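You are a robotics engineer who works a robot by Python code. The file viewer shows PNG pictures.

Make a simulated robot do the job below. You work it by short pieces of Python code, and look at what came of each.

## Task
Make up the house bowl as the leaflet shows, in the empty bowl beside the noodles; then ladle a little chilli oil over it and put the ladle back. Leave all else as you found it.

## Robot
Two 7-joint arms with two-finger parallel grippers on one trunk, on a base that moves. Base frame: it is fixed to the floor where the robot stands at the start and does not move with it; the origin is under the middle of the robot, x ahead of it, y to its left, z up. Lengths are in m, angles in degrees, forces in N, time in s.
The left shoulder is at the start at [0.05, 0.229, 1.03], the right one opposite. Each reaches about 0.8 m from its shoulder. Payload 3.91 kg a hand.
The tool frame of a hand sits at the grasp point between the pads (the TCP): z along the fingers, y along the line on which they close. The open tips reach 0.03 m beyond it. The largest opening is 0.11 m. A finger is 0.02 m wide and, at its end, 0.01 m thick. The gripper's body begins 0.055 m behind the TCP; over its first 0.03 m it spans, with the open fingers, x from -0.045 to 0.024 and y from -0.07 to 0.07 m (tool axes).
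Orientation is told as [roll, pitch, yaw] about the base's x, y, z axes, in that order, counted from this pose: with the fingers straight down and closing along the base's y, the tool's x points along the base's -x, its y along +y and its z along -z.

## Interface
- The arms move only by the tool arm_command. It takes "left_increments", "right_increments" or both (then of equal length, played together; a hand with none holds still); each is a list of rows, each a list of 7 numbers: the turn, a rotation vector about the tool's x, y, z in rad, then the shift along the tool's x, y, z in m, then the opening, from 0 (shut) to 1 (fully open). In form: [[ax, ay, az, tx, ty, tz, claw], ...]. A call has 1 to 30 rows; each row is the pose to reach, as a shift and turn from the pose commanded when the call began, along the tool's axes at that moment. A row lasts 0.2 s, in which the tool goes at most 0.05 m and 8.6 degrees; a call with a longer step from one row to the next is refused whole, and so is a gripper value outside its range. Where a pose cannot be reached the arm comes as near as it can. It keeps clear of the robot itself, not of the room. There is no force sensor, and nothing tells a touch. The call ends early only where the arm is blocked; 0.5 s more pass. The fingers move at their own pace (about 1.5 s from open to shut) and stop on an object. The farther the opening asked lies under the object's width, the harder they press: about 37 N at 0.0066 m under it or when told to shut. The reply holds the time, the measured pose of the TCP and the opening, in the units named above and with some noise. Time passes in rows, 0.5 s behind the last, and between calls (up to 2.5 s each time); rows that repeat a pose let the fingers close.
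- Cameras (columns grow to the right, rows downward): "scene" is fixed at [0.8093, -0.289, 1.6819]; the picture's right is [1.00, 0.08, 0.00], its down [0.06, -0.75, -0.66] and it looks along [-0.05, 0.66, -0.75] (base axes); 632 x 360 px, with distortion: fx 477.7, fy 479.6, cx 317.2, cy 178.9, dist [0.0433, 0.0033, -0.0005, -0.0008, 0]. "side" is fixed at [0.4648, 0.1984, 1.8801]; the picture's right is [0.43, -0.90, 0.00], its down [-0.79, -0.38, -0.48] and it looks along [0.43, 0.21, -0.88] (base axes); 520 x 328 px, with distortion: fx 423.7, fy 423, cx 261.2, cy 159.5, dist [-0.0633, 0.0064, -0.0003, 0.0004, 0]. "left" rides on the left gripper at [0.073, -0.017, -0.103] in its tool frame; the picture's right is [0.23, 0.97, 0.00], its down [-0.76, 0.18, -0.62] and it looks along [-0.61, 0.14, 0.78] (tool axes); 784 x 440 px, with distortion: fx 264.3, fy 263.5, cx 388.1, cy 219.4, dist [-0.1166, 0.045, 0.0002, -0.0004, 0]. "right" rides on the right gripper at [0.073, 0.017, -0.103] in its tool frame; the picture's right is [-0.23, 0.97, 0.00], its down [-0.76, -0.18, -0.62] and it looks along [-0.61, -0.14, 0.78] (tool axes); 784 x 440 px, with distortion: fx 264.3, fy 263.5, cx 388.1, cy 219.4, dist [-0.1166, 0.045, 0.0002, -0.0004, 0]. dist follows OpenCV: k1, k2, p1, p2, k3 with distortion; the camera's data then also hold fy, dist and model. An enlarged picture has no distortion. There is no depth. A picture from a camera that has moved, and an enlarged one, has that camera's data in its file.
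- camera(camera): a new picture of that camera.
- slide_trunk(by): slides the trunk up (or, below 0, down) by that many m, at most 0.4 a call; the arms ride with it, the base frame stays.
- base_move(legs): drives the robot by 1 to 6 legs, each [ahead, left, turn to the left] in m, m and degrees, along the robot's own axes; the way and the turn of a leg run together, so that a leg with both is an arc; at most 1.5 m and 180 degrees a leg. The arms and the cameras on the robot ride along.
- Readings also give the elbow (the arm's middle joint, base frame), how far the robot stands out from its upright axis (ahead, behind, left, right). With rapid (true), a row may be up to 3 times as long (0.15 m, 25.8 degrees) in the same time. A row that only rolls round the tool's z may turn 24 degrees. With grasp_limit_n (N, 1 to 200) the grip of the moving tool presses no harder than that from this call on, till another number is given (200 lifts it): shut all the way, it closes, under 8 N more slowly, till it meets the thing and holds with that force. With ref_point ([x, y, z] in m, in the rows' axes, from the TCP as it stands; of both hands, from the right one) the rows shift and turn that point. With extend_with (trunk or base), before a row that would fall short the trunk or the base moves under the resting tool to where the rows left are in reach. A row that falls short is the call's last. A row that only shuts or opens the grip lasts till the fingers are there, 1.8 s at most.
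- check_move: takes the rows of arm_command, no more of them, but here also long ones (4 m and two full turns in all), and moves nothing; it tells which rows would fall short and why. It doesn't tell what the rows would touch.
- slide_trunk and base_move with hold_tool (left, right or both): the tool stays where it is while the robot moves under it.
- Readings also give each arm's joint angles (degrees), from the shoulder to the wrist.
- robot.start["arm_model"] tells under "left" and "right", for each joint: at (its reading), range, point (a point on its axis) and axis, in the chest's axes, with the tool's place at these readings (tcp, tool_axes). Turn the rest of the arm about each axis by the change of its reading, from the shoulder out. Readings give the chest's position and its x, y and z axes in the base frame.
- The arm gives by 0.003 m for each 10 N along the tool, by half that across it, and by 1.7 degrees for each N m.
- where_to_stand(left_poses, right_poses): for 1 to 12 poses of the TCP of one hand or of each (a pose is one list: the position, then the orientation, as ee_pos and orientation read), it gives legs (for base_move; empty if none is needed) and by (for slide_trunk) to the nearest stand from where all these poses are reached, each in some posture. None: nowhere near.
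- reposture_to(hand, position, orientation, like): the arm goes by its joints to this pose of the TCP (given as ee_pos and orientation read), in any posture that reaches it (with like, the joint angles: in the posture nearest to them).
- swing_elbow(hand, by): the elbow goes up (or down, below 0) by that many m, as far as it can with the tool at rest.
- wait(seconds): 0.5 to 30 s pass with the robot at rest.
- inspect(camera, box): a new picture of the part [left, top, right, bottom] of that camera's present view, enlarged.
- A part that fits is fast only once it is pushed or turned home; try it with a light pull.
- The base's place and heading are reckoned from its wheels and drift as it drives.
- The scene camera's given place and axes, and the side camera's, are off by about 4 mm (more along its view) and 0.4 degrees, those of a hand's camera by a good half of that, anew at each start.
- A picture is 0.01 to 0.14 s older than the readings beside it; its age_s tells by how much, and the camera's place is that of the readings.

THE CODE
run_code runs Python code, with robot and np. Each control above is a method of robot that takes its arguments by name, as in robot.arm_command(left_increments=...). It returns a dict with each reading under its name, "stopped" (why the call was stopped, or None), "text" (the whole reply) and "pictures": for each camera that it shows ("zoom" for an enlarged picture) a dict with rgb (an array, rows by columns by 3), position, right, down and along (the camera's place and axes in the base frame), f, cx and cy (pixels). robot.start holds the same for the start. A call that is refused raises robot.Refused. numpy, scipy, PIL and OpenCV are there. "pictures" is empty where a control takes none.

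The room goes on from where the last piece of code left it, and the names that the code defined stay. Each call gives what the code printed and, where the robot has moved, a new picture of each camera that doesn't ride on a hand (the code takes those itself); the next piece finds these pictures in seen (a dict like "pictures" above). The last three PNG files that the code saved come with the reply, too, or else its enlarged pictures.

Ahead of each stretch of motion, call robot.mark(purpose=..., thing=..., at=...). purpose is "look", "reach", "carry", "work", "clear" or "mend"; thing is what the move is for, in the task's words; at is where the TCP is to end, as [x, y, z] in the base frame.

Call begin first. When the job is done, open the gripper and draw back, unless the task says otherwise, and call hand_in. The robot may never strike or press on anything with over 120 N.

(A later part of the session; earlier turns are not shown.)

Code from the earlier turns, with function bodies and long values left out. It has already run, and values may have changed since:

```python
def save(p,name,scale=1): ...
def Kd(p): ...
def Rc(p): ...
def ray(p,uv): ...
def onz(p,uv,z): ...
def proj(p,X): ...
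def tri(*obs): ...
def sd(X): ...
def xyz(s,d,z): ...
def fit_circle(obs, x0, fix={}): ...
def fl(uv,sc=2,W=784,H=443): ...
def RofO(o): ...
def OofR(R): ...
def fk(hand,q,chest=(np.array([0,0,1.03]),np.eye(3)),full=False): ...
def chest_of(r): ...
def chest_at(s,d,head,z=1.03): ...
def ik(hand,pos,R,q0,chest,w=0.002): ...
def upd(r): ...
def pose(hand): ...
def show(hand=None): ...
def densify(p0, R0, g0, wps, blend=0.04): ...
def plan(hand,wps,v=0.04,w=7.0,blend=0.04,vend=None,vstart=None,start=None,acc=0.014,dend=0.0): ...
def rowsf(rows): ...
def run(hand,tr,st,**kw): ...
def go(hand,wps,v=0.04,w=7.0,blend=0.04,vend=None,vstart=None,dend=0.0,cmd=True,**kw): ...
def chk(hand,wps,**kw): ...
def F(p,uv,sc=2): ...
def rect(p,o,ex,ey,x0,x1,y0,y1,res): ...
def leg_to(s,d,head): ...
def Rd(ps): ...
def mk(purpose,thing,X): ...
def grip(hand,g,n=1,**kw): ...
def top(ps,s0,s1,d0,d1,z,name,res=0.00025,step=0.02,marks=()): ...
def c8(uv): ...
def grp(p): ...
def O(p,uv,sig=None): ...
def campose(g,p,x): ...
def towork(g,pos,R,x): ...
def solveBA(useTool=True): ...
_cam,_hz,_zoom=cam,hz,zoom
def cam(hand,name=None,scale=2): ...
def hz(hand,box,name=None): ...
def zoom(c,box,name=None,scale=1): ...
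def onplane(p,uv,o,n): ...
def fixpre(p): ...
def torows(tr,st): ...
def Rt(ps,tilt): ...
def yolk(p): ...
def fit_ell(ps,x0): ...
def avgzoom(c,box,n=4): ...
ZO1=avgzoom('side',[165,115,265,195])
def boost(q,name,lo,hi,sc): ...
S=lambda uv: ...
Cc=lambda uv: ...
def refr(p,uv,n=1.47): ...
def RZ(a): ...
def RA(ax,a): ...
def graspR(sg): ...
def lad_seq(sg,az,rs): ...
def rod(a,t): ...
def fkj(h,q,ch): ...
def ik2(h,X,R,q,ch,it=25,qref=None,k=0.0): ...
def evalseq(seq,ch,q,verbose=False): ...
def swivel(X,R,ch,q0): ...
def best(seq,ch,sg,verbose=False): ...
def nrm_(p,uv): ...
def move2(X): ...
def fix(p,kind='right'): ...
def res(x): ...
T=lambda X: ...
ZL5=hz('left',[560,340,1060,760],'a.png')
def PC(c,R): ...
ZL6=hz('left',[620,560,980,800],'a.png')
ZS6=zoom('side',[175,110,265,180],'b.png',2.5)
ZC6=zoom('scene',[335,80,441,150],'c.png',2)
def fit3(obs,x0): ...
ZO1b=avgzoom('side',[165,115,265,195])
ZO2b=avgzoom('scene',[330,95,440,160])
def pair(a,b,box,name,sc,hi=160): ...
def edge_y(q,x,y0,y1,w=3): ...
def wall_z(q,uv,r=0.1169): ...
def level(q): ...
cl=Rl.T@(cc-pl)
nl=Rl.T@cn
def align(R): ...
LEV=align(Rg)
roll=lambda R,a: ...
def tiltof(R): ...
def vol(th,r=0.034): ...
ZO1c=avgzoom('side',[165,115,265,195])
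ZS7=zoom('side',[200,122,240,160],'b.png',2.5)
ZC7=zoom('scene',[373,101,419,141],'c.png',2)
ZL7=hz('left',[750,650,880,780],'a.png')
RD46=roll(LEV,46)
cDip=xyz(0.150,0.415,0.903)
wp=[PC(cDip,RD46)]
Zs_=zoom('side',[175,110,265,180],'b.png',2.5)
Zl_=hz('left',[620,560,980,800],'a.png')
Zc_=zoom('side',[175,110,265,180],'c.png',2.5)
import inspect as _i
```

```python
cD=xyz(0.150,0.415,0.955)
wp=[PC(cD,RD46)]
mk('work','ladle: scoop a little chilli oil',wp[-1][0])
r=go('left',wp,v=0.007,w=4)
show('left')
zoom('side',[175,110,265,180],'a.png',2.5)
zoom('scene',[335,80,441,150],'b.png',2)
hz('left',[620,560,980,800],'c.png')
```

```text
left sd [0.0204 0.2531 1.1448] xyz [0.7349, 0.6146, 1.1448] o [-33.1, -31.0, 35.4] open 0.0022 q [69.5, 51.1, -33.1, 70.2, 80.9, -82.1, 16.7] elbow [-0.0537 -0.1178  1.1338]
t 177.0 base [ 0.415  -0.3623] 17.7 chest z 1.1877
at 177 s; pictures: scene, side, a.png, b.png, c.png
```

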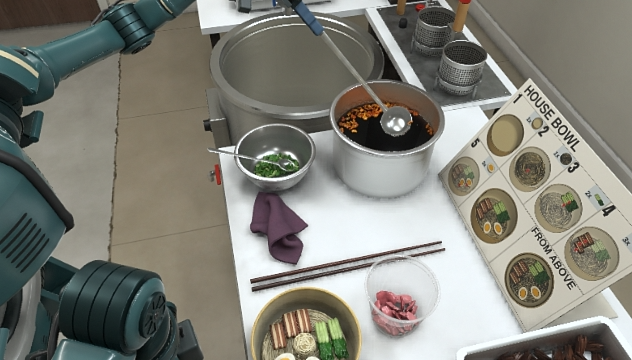

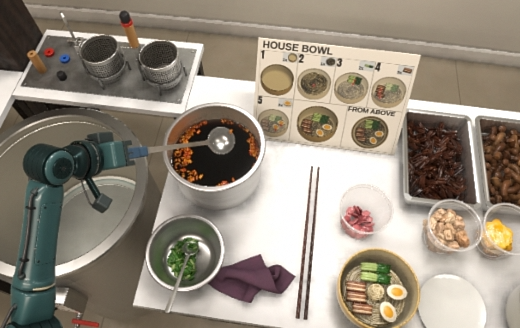

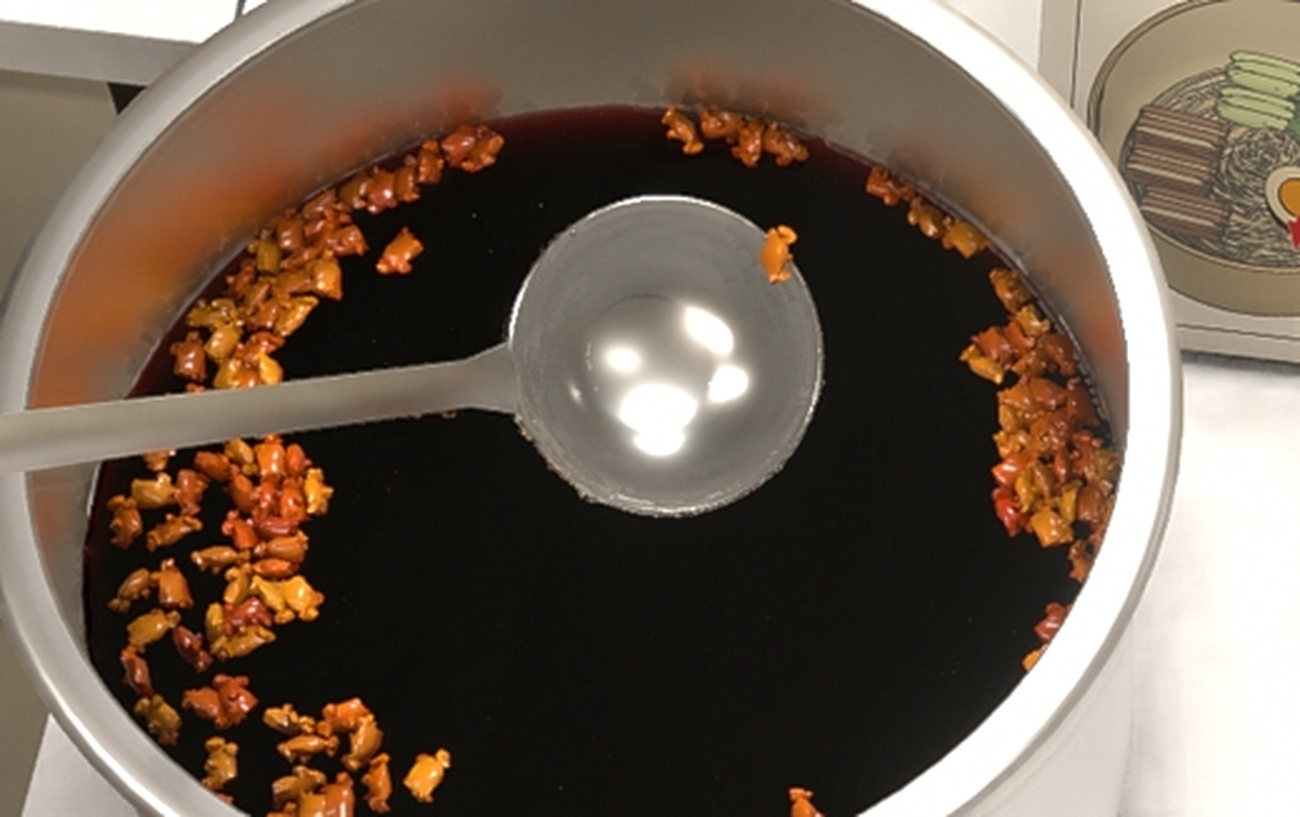

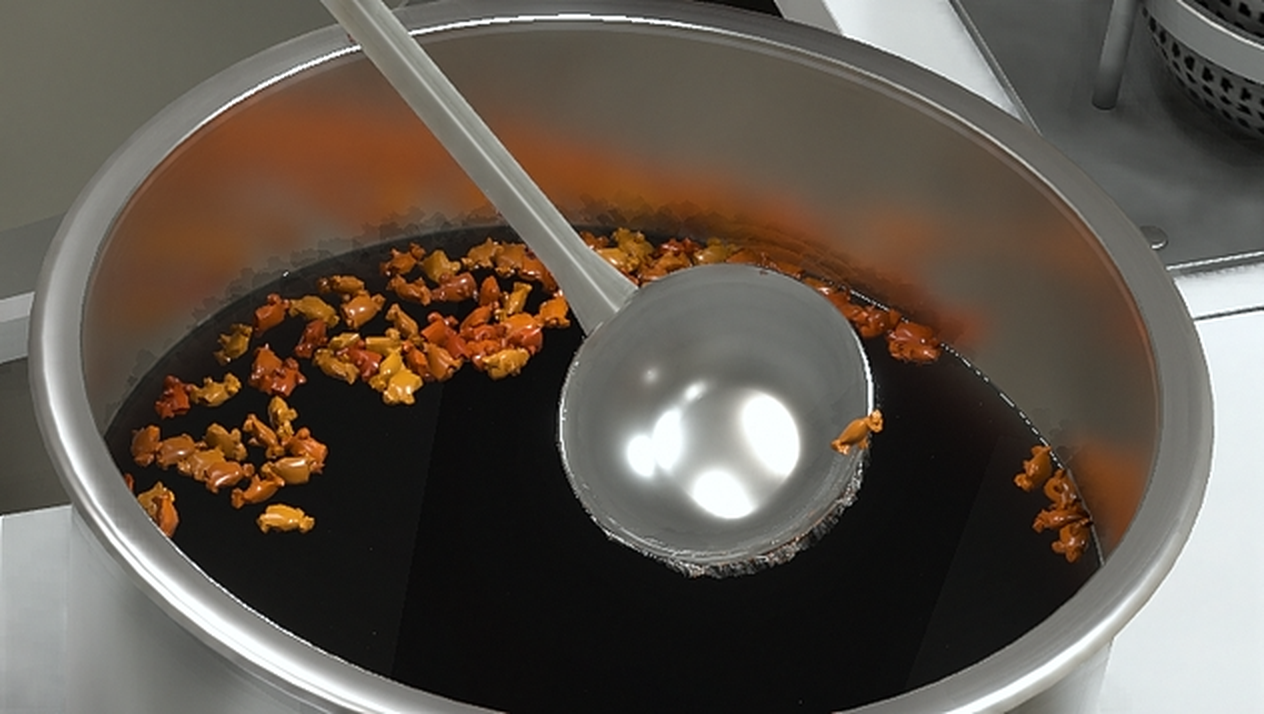

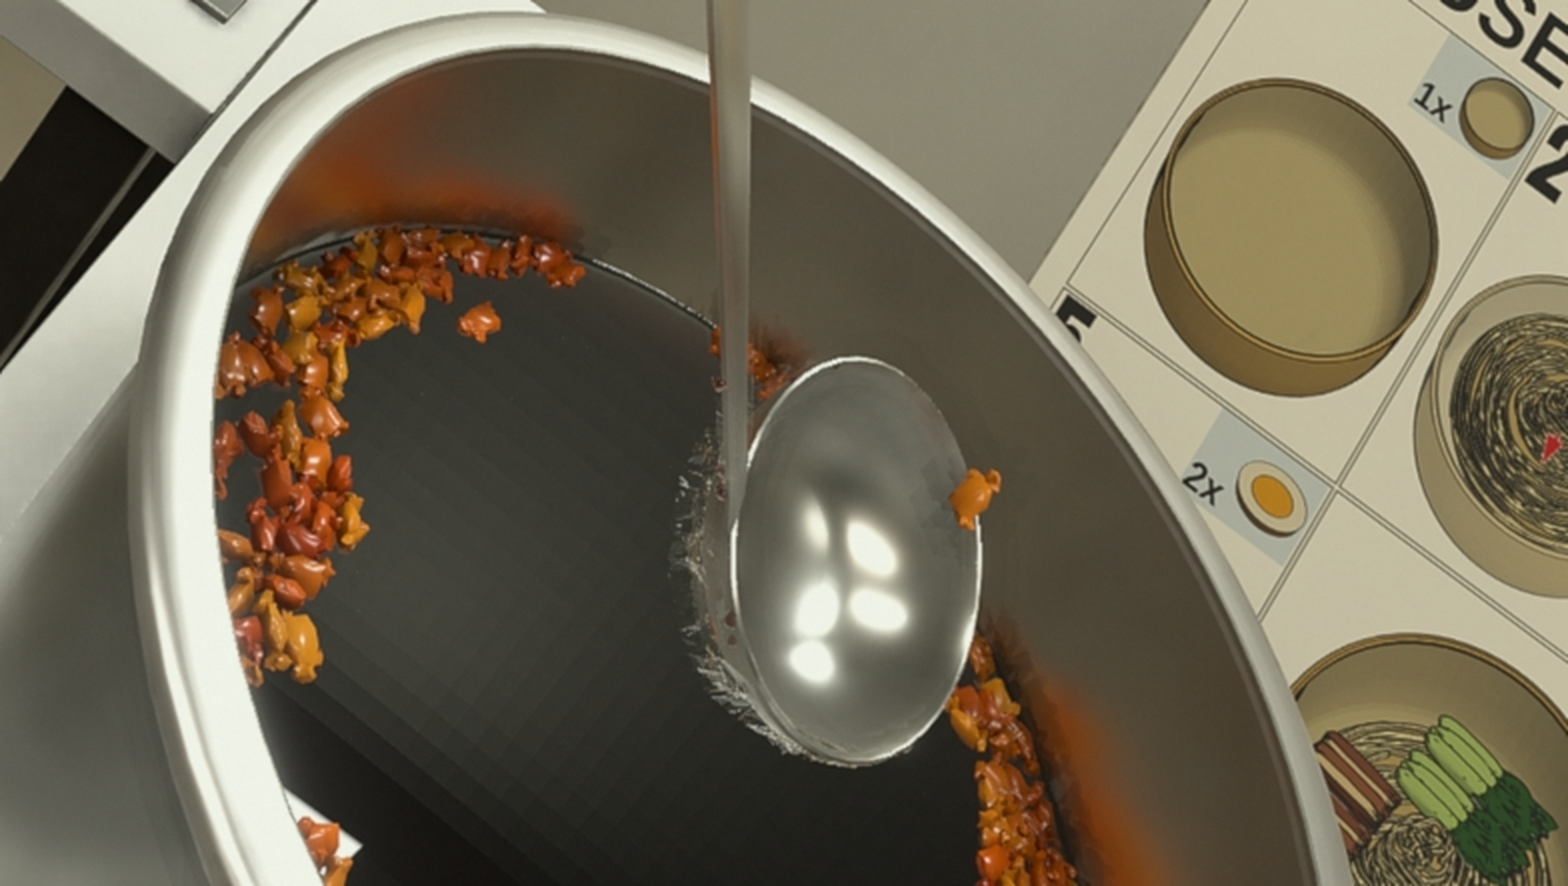

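```python
hz('left',[755,645,875,775],'c.png')
zoom('scene',[378,100,414,134],'b.png',3)
zoom('side',[207,120,237,150],'a.png',3)
print(level(avgzoom('side',[165,115,265,195])))
```

```text
0.9051632141911868
at 177 s; pictures: c.png, b.png, a.png
```

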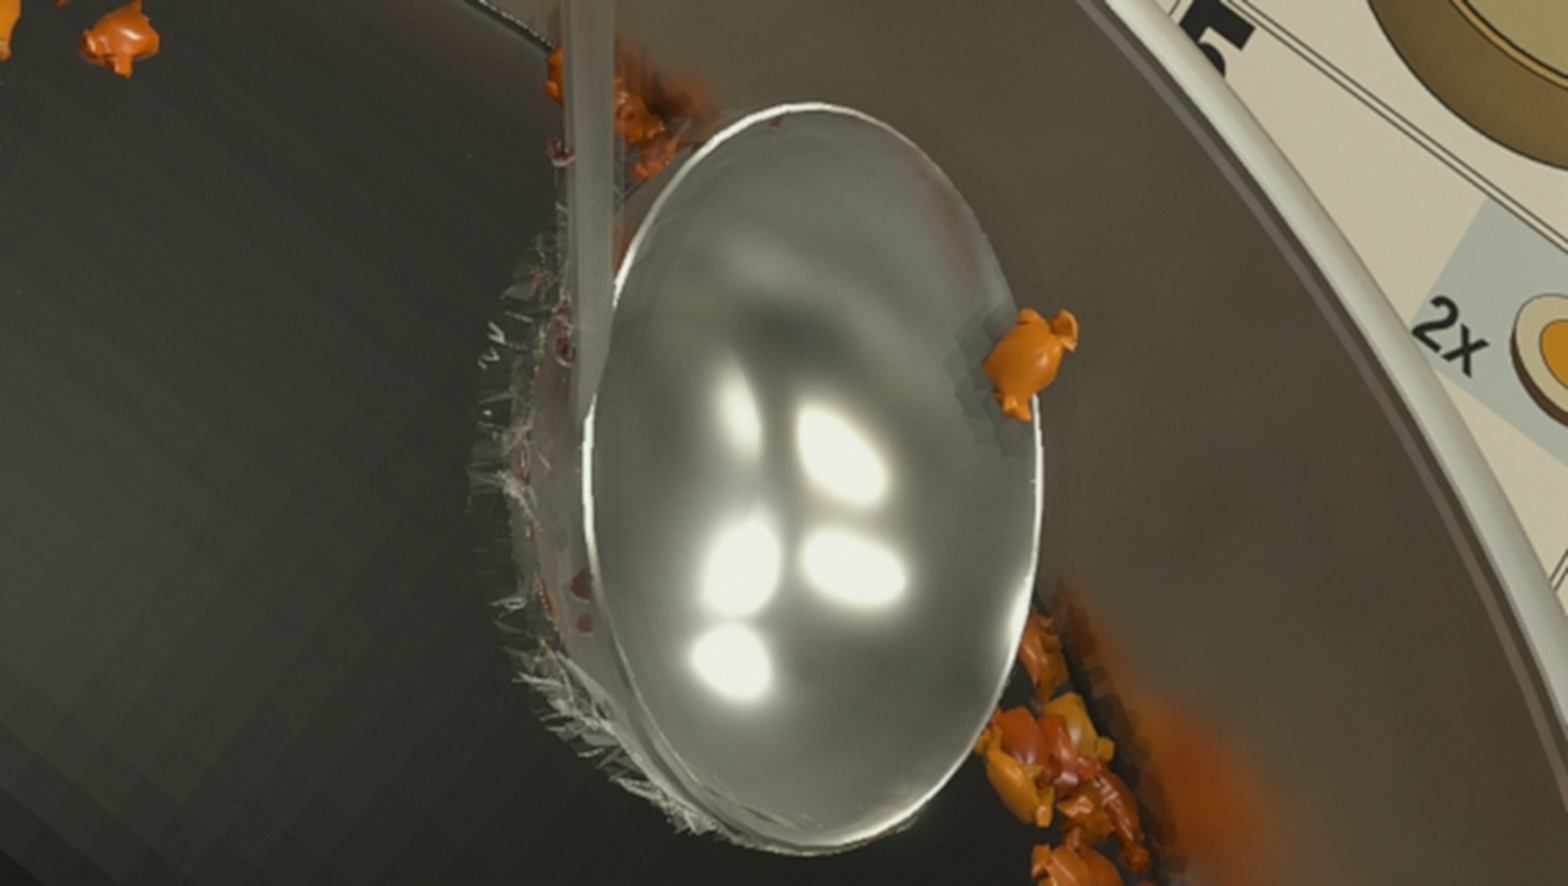

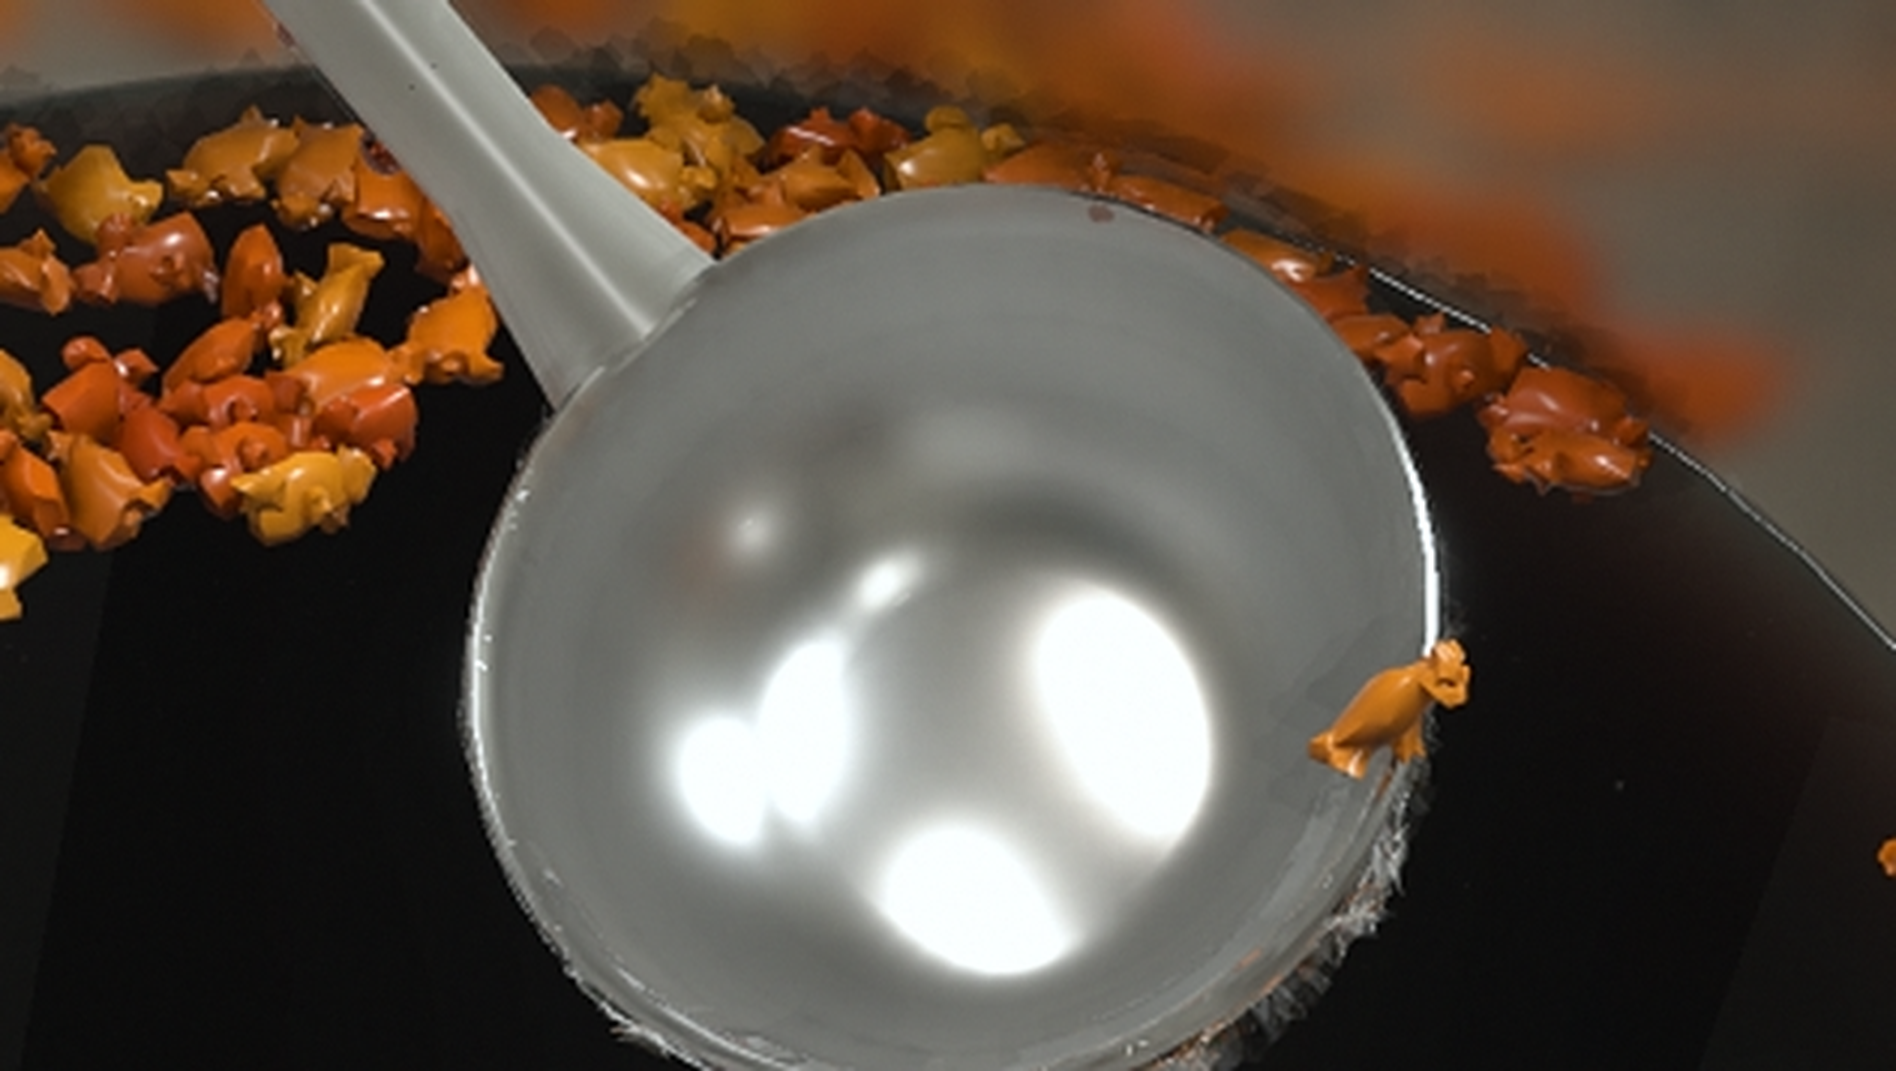

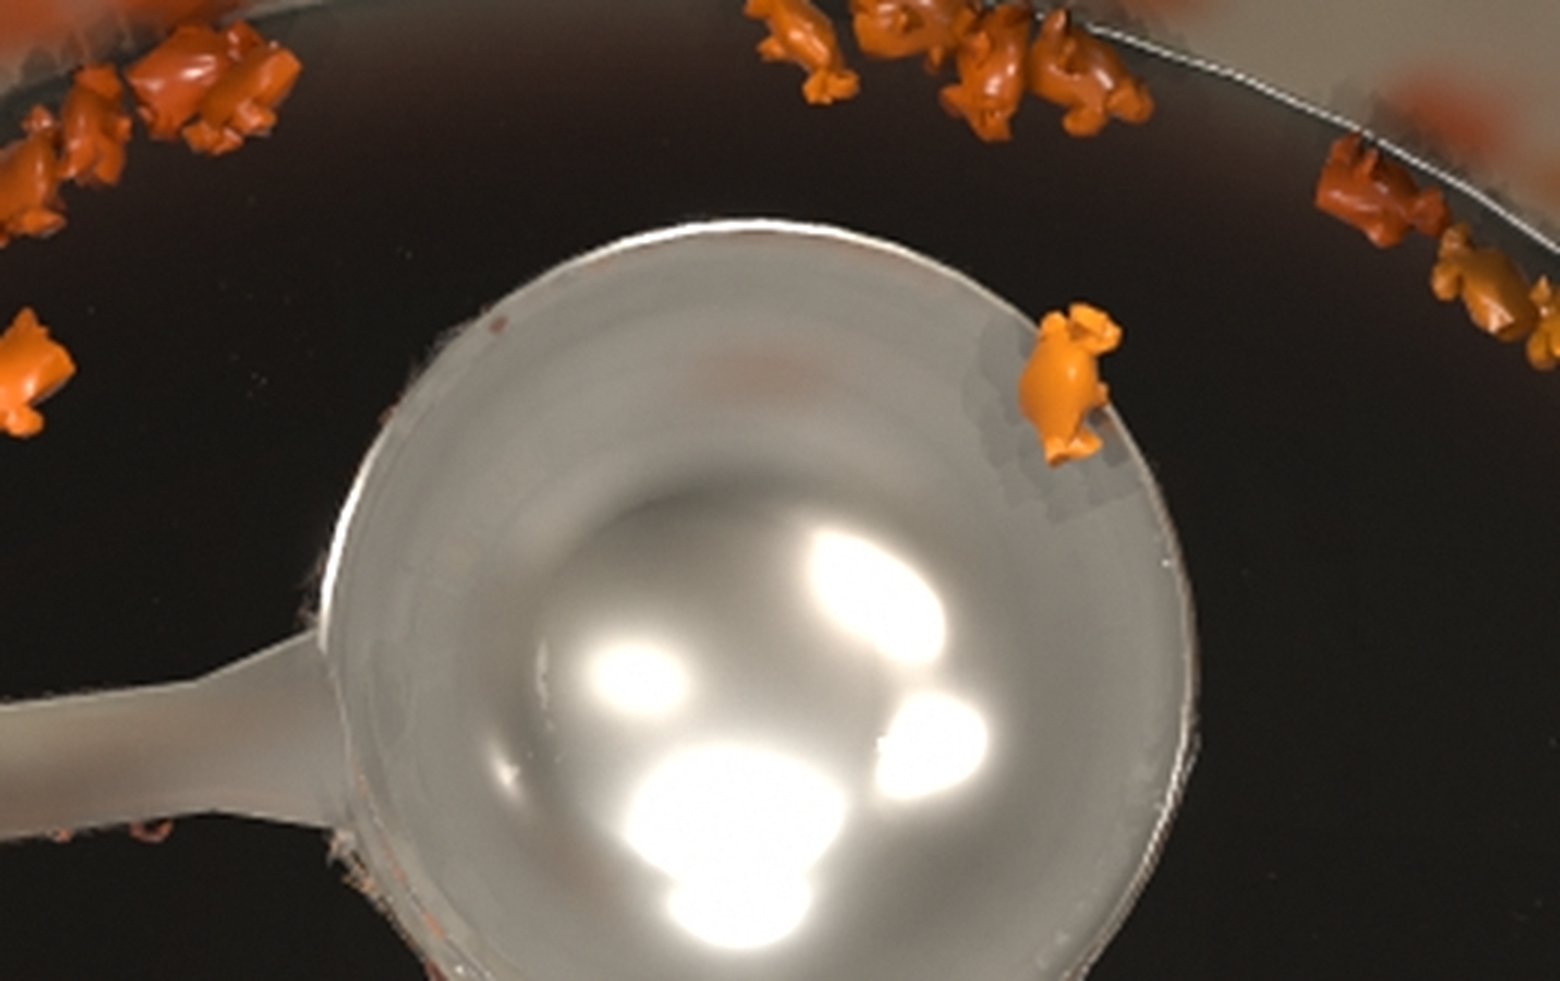

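```python
zoom('side',[175,110,265,180],'a0.png',2.5)
r=robot.wait(seconds=2.0); upd(r)
zoom('side',[175,110,265,180],'a.png',2.5)
hz('left',[755,645,875,775],'c.png')
print(level(avgzoom('side',[165,115,265,195])))
```

```text
0.9051996440052988
at 179 s; pictures: scene, side, a0.png, a.png, c.png
```

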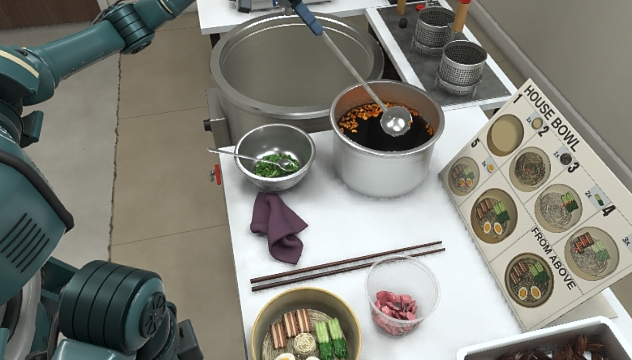

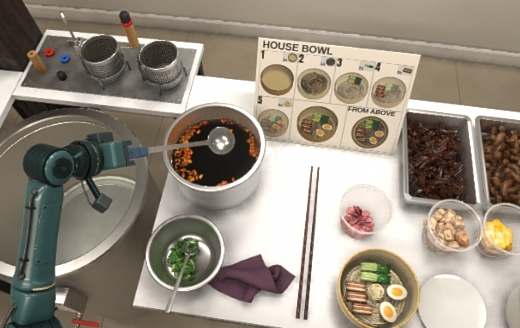

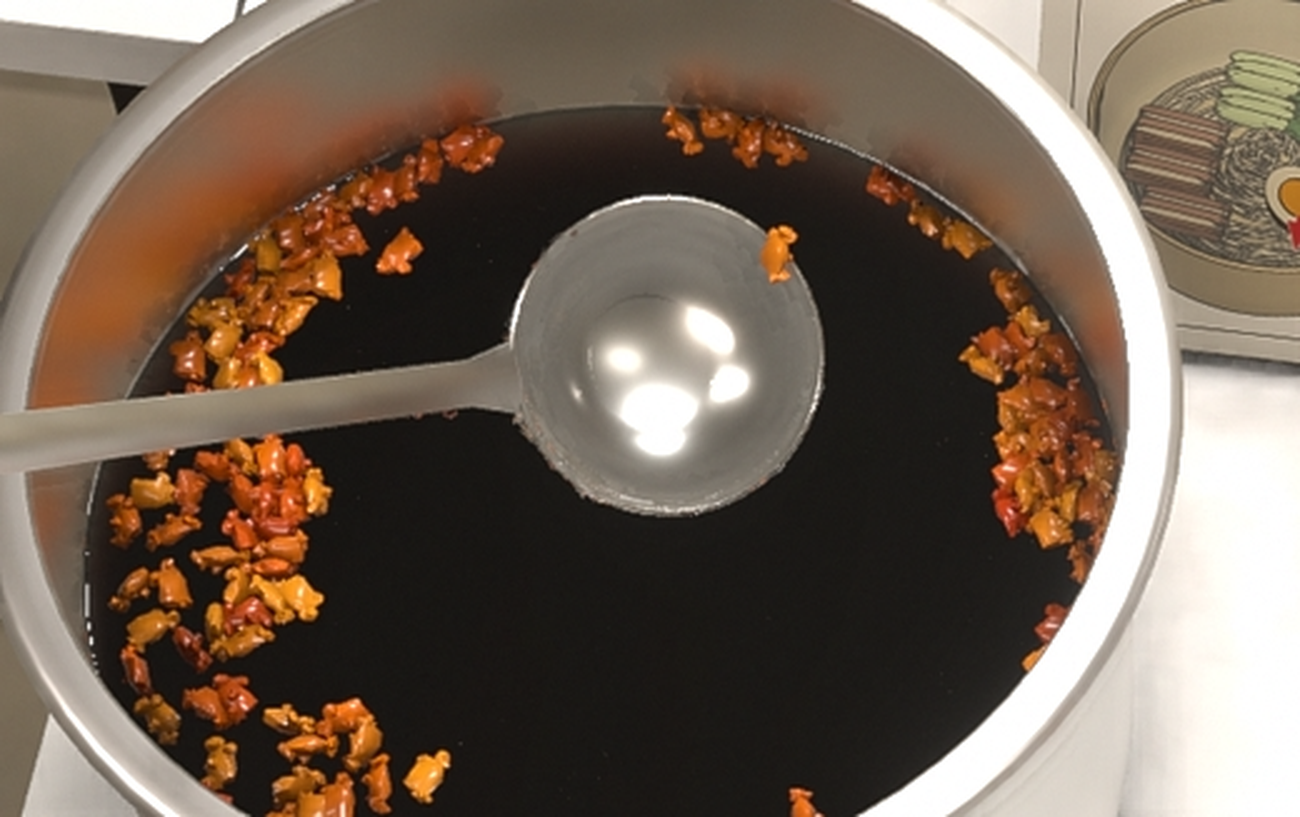

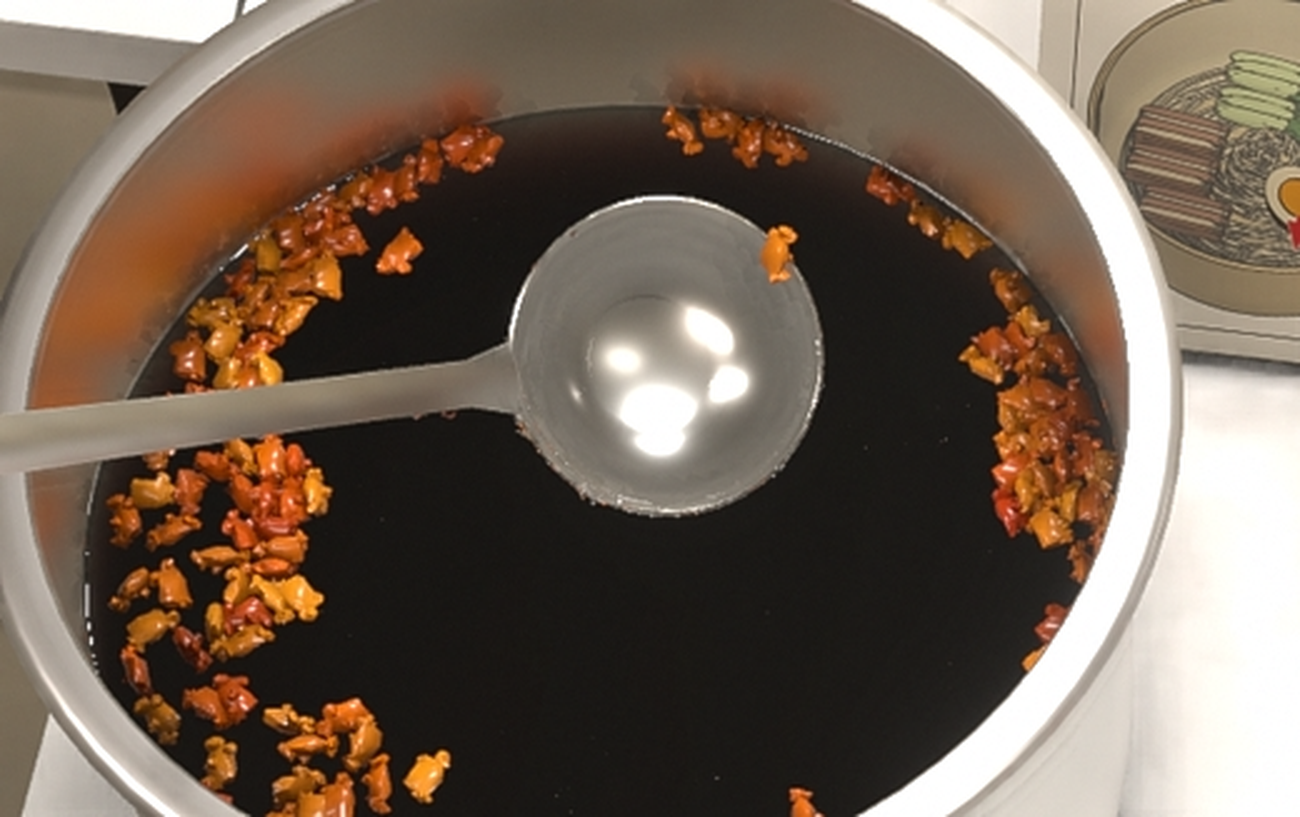

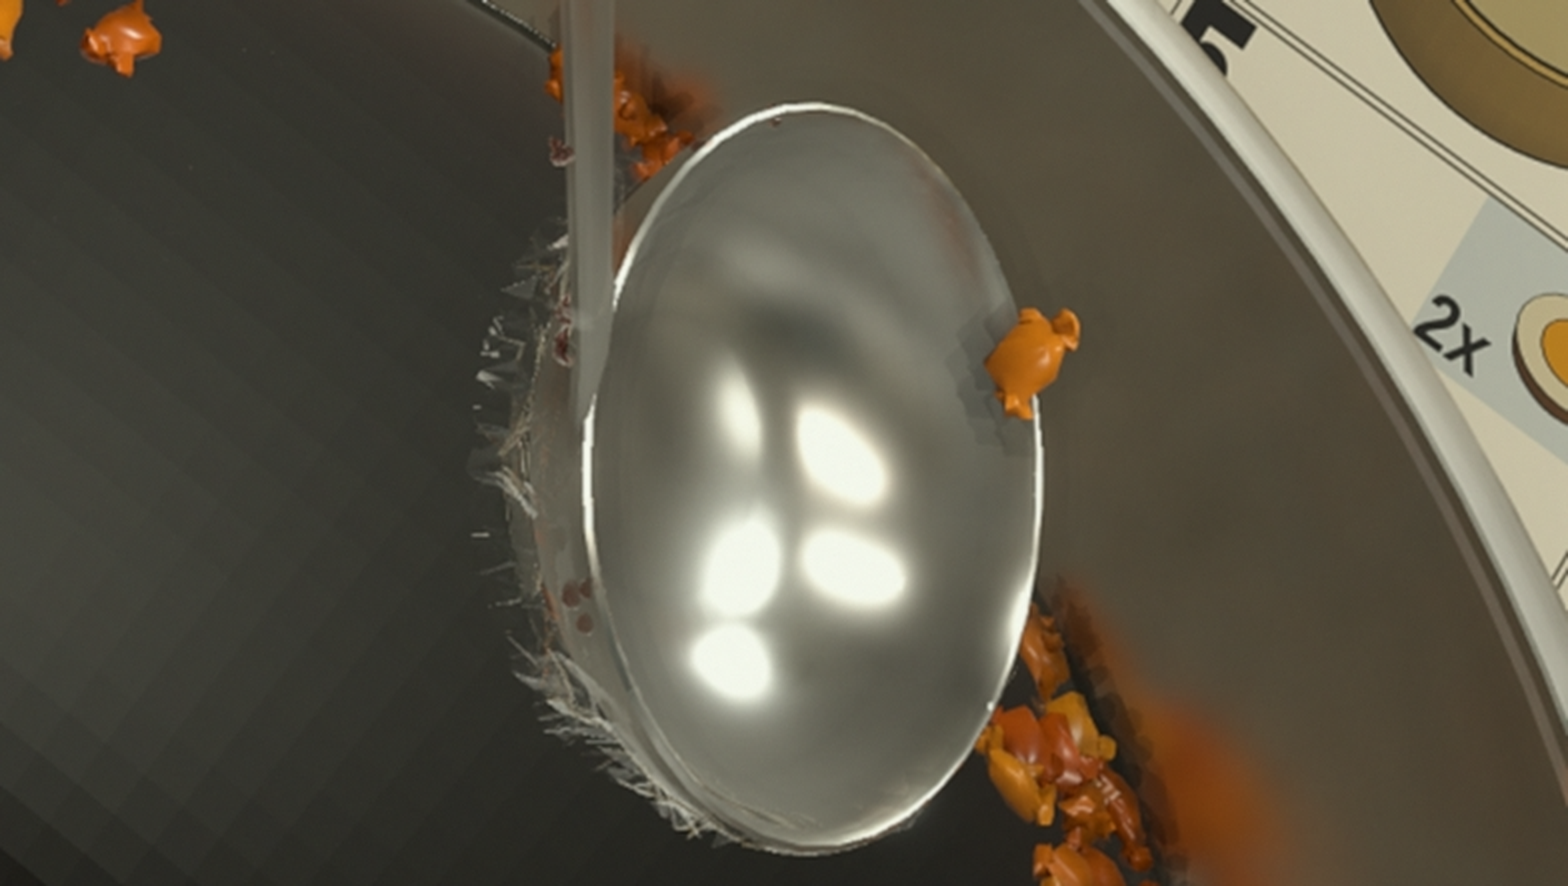

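```python
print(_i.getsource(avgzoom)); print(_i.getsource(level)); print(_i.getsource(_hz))
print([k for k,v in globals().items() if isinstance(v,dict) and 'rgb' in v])
import cv2
from PIL import Image
def enh(rgb,name,s=6,g=8):
    a=rgb.astype(np.float32); b=cv2.GaussianBlur(a,(0,0),s)
    o=np.clip(128+g*(a-b),0,255).astype(np.uint8)
    Image.fromarray(o).resize((o.shape[1]*2,o.shape[0]*2),Image.LANCZOS).save(name)
A=avgzoom('side',[203,123,240,156]); enh(A['rgb'],'a.png')
B=avgzoom('scene',[374,104,420,140]); enh(B['rgb'],'b.png')
Cs=[hz('left',[755,645,875,775])['rgb'].astype(np.float32) for _ in range(6)]
enh(np.mean(Cs,0)[::-1,::-1],'c.png')
```

```text
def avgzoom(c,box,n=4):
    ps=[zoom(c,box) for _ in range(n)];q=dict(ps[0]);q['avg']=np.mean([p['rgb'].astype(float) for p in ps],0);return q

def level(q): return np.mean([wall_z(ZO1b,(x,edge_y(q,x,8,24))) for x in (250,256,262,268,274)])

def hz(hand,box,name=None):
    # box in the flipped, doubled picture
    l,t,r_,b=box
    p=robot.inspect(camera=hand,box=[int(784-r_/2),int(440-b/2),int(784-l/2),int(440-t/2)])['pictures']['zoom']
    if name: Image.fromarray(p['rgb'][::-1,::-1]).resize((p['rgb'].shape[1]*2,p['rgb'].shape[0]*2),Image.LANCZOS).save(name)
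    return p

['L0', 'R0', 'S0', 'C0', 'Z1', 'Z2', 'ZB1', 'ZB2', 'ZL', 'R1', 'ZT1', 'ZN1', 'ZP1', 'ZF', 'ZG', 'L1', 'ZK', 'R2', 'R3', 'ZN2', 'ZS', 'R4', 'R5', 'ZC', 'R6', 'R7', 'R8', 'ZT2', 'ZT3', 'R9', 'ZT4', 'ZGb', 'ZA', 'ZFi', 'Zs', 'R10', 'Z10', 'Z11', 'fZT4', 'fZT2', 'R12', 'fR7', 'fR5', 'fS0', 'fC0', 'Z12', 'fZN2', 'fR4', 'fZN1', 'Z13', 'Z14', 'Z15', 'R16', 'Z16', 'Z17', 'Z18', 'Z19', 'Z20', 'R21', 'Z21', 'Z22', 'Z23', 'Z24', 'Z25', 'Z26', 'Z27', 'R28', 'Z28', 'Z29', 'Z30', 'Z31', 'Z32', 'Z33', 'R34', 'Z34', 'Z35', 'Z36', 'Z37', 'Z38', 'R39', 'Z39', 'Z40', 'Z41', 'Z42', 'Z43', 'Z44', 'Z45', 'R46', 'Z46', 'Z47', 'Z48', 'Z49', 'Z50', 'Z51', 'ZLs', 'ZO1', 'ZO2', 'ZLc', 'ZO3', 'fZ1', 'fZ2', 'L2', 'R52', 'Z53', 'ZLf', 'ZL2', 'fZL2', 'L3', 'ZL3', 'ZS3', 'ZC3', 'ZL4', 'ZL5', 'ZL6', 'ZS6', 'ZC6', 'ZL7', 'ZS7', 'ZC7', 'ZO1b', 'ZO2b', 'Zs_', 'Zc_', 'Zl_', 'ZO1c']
at 179 s; pictures: a.png, b.png, c.png
```

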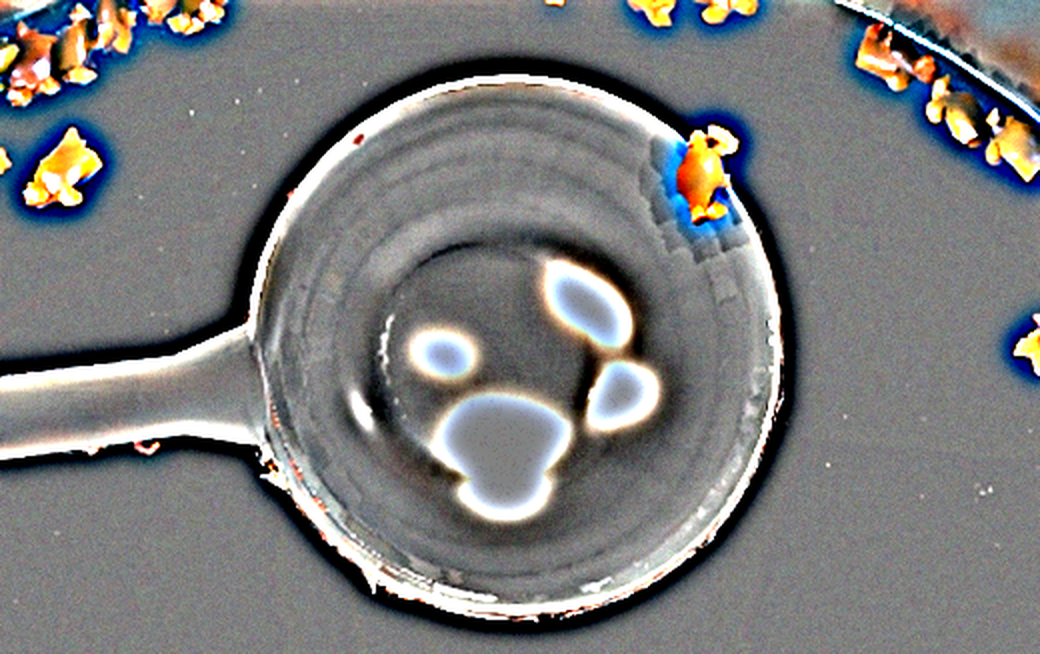

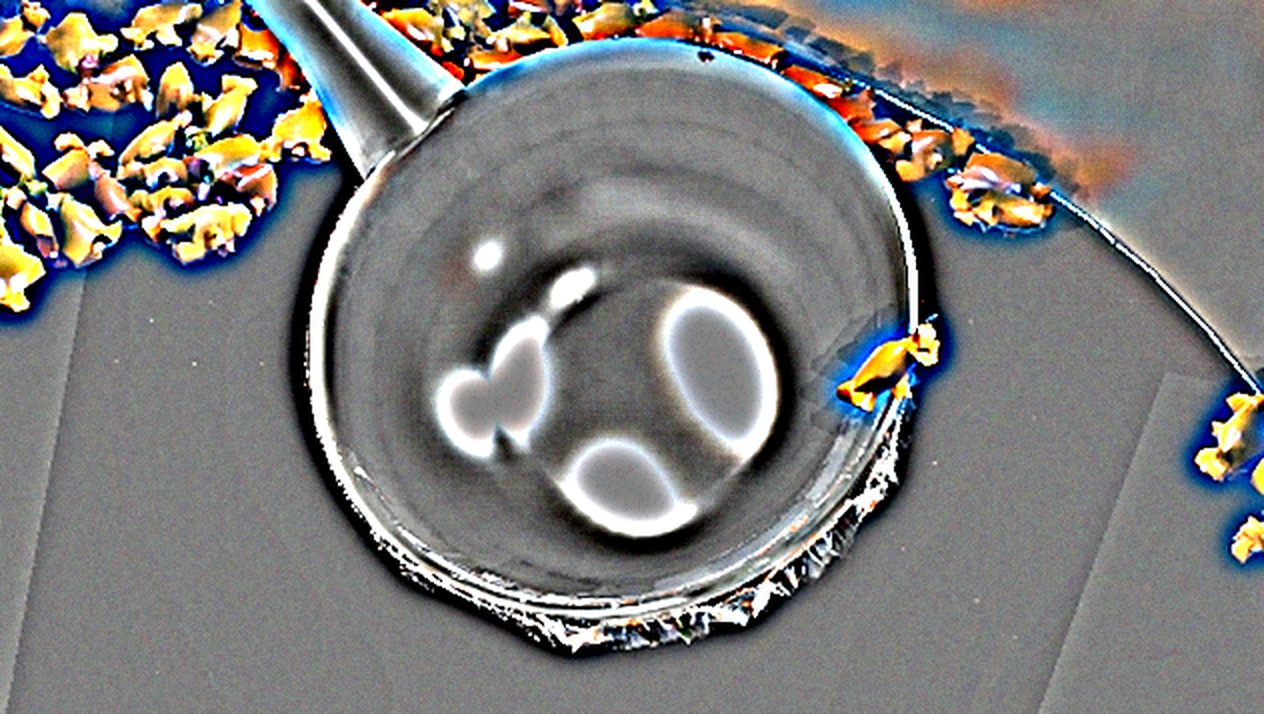

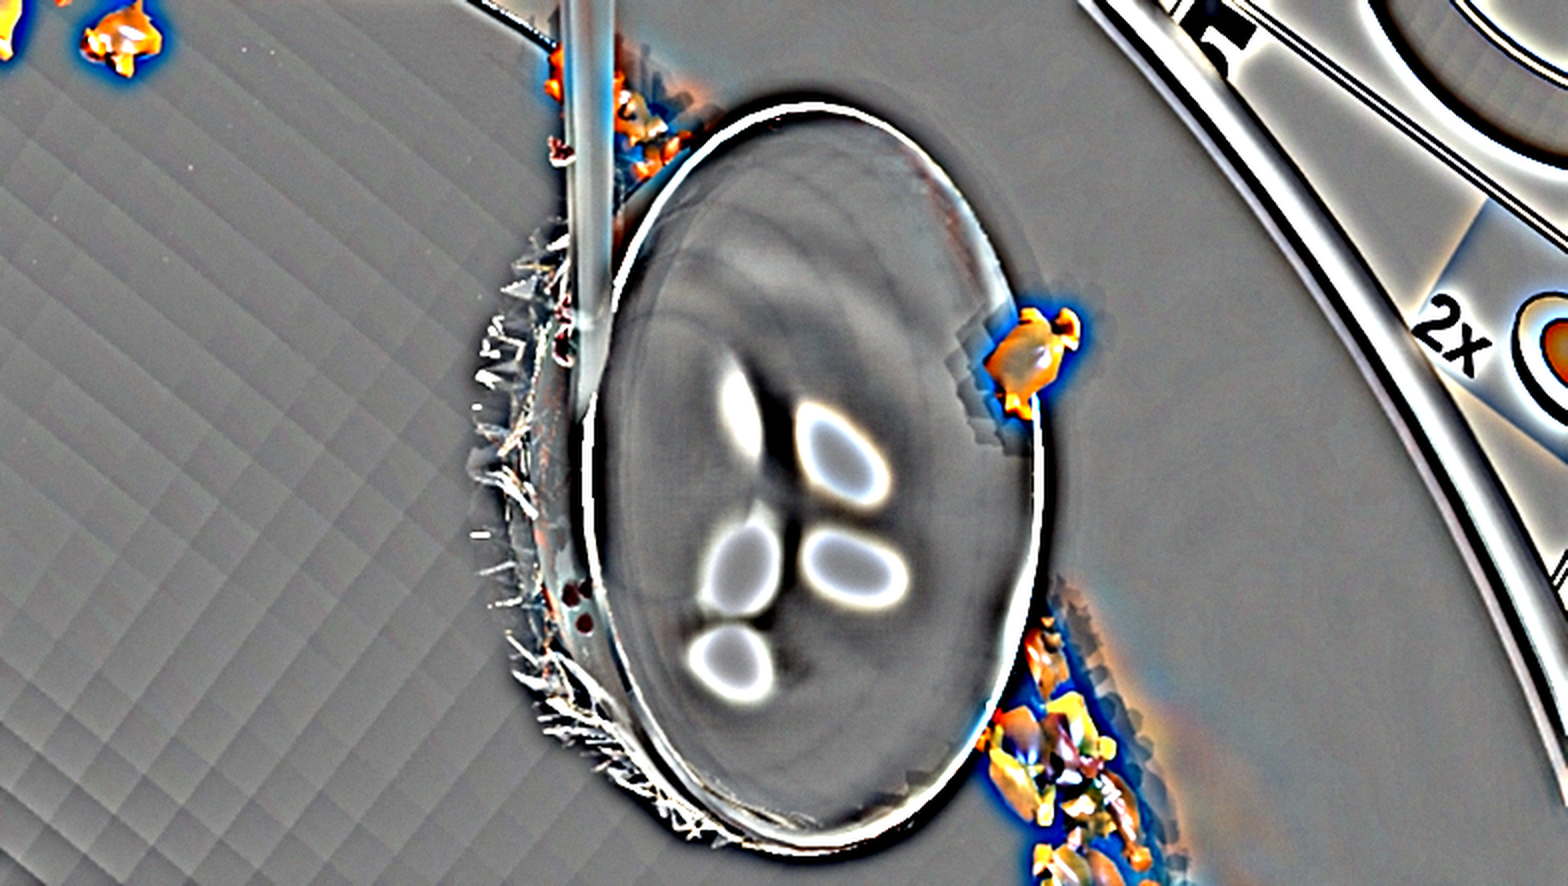

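```python
def sv(p,name,flip=False,k=2):
    a=p['rgb'][::-1,::-1] if flip else p['rgb']
    return Image.fromarray(a).resize((int(a.shape[1]*k),int(a.shape[0]*k)),Image.LANCZOS)
def grid(ims,name,cols=2):
    w=max(i.width for i in ims);h=max(i.height for i in ims);rows=(len(ims)+cols-1)//cols
    G=Image.new('RGB',(w*cols,h*rows))
    for k,i in enumerate(ims): G.paste(i,((k%cols)*w,(k//cols)*h))
    G.save(name)
grid([sv(p,'',True,1.2) for p in (ZL5,ZL6,ZL7,Zl_)],'a.png')
grid([sv(p,'',False,1.5) for p in (ZS6,ZS7,Zs_,ZO1c)],'b.png')
grid([sv(p,'',False,1.4) for p in (ZC6,ZC7,Zc_,ZO2b)],'c.png')
```

```text
at 179 s; pictures: a.png, b.png, c.png
```

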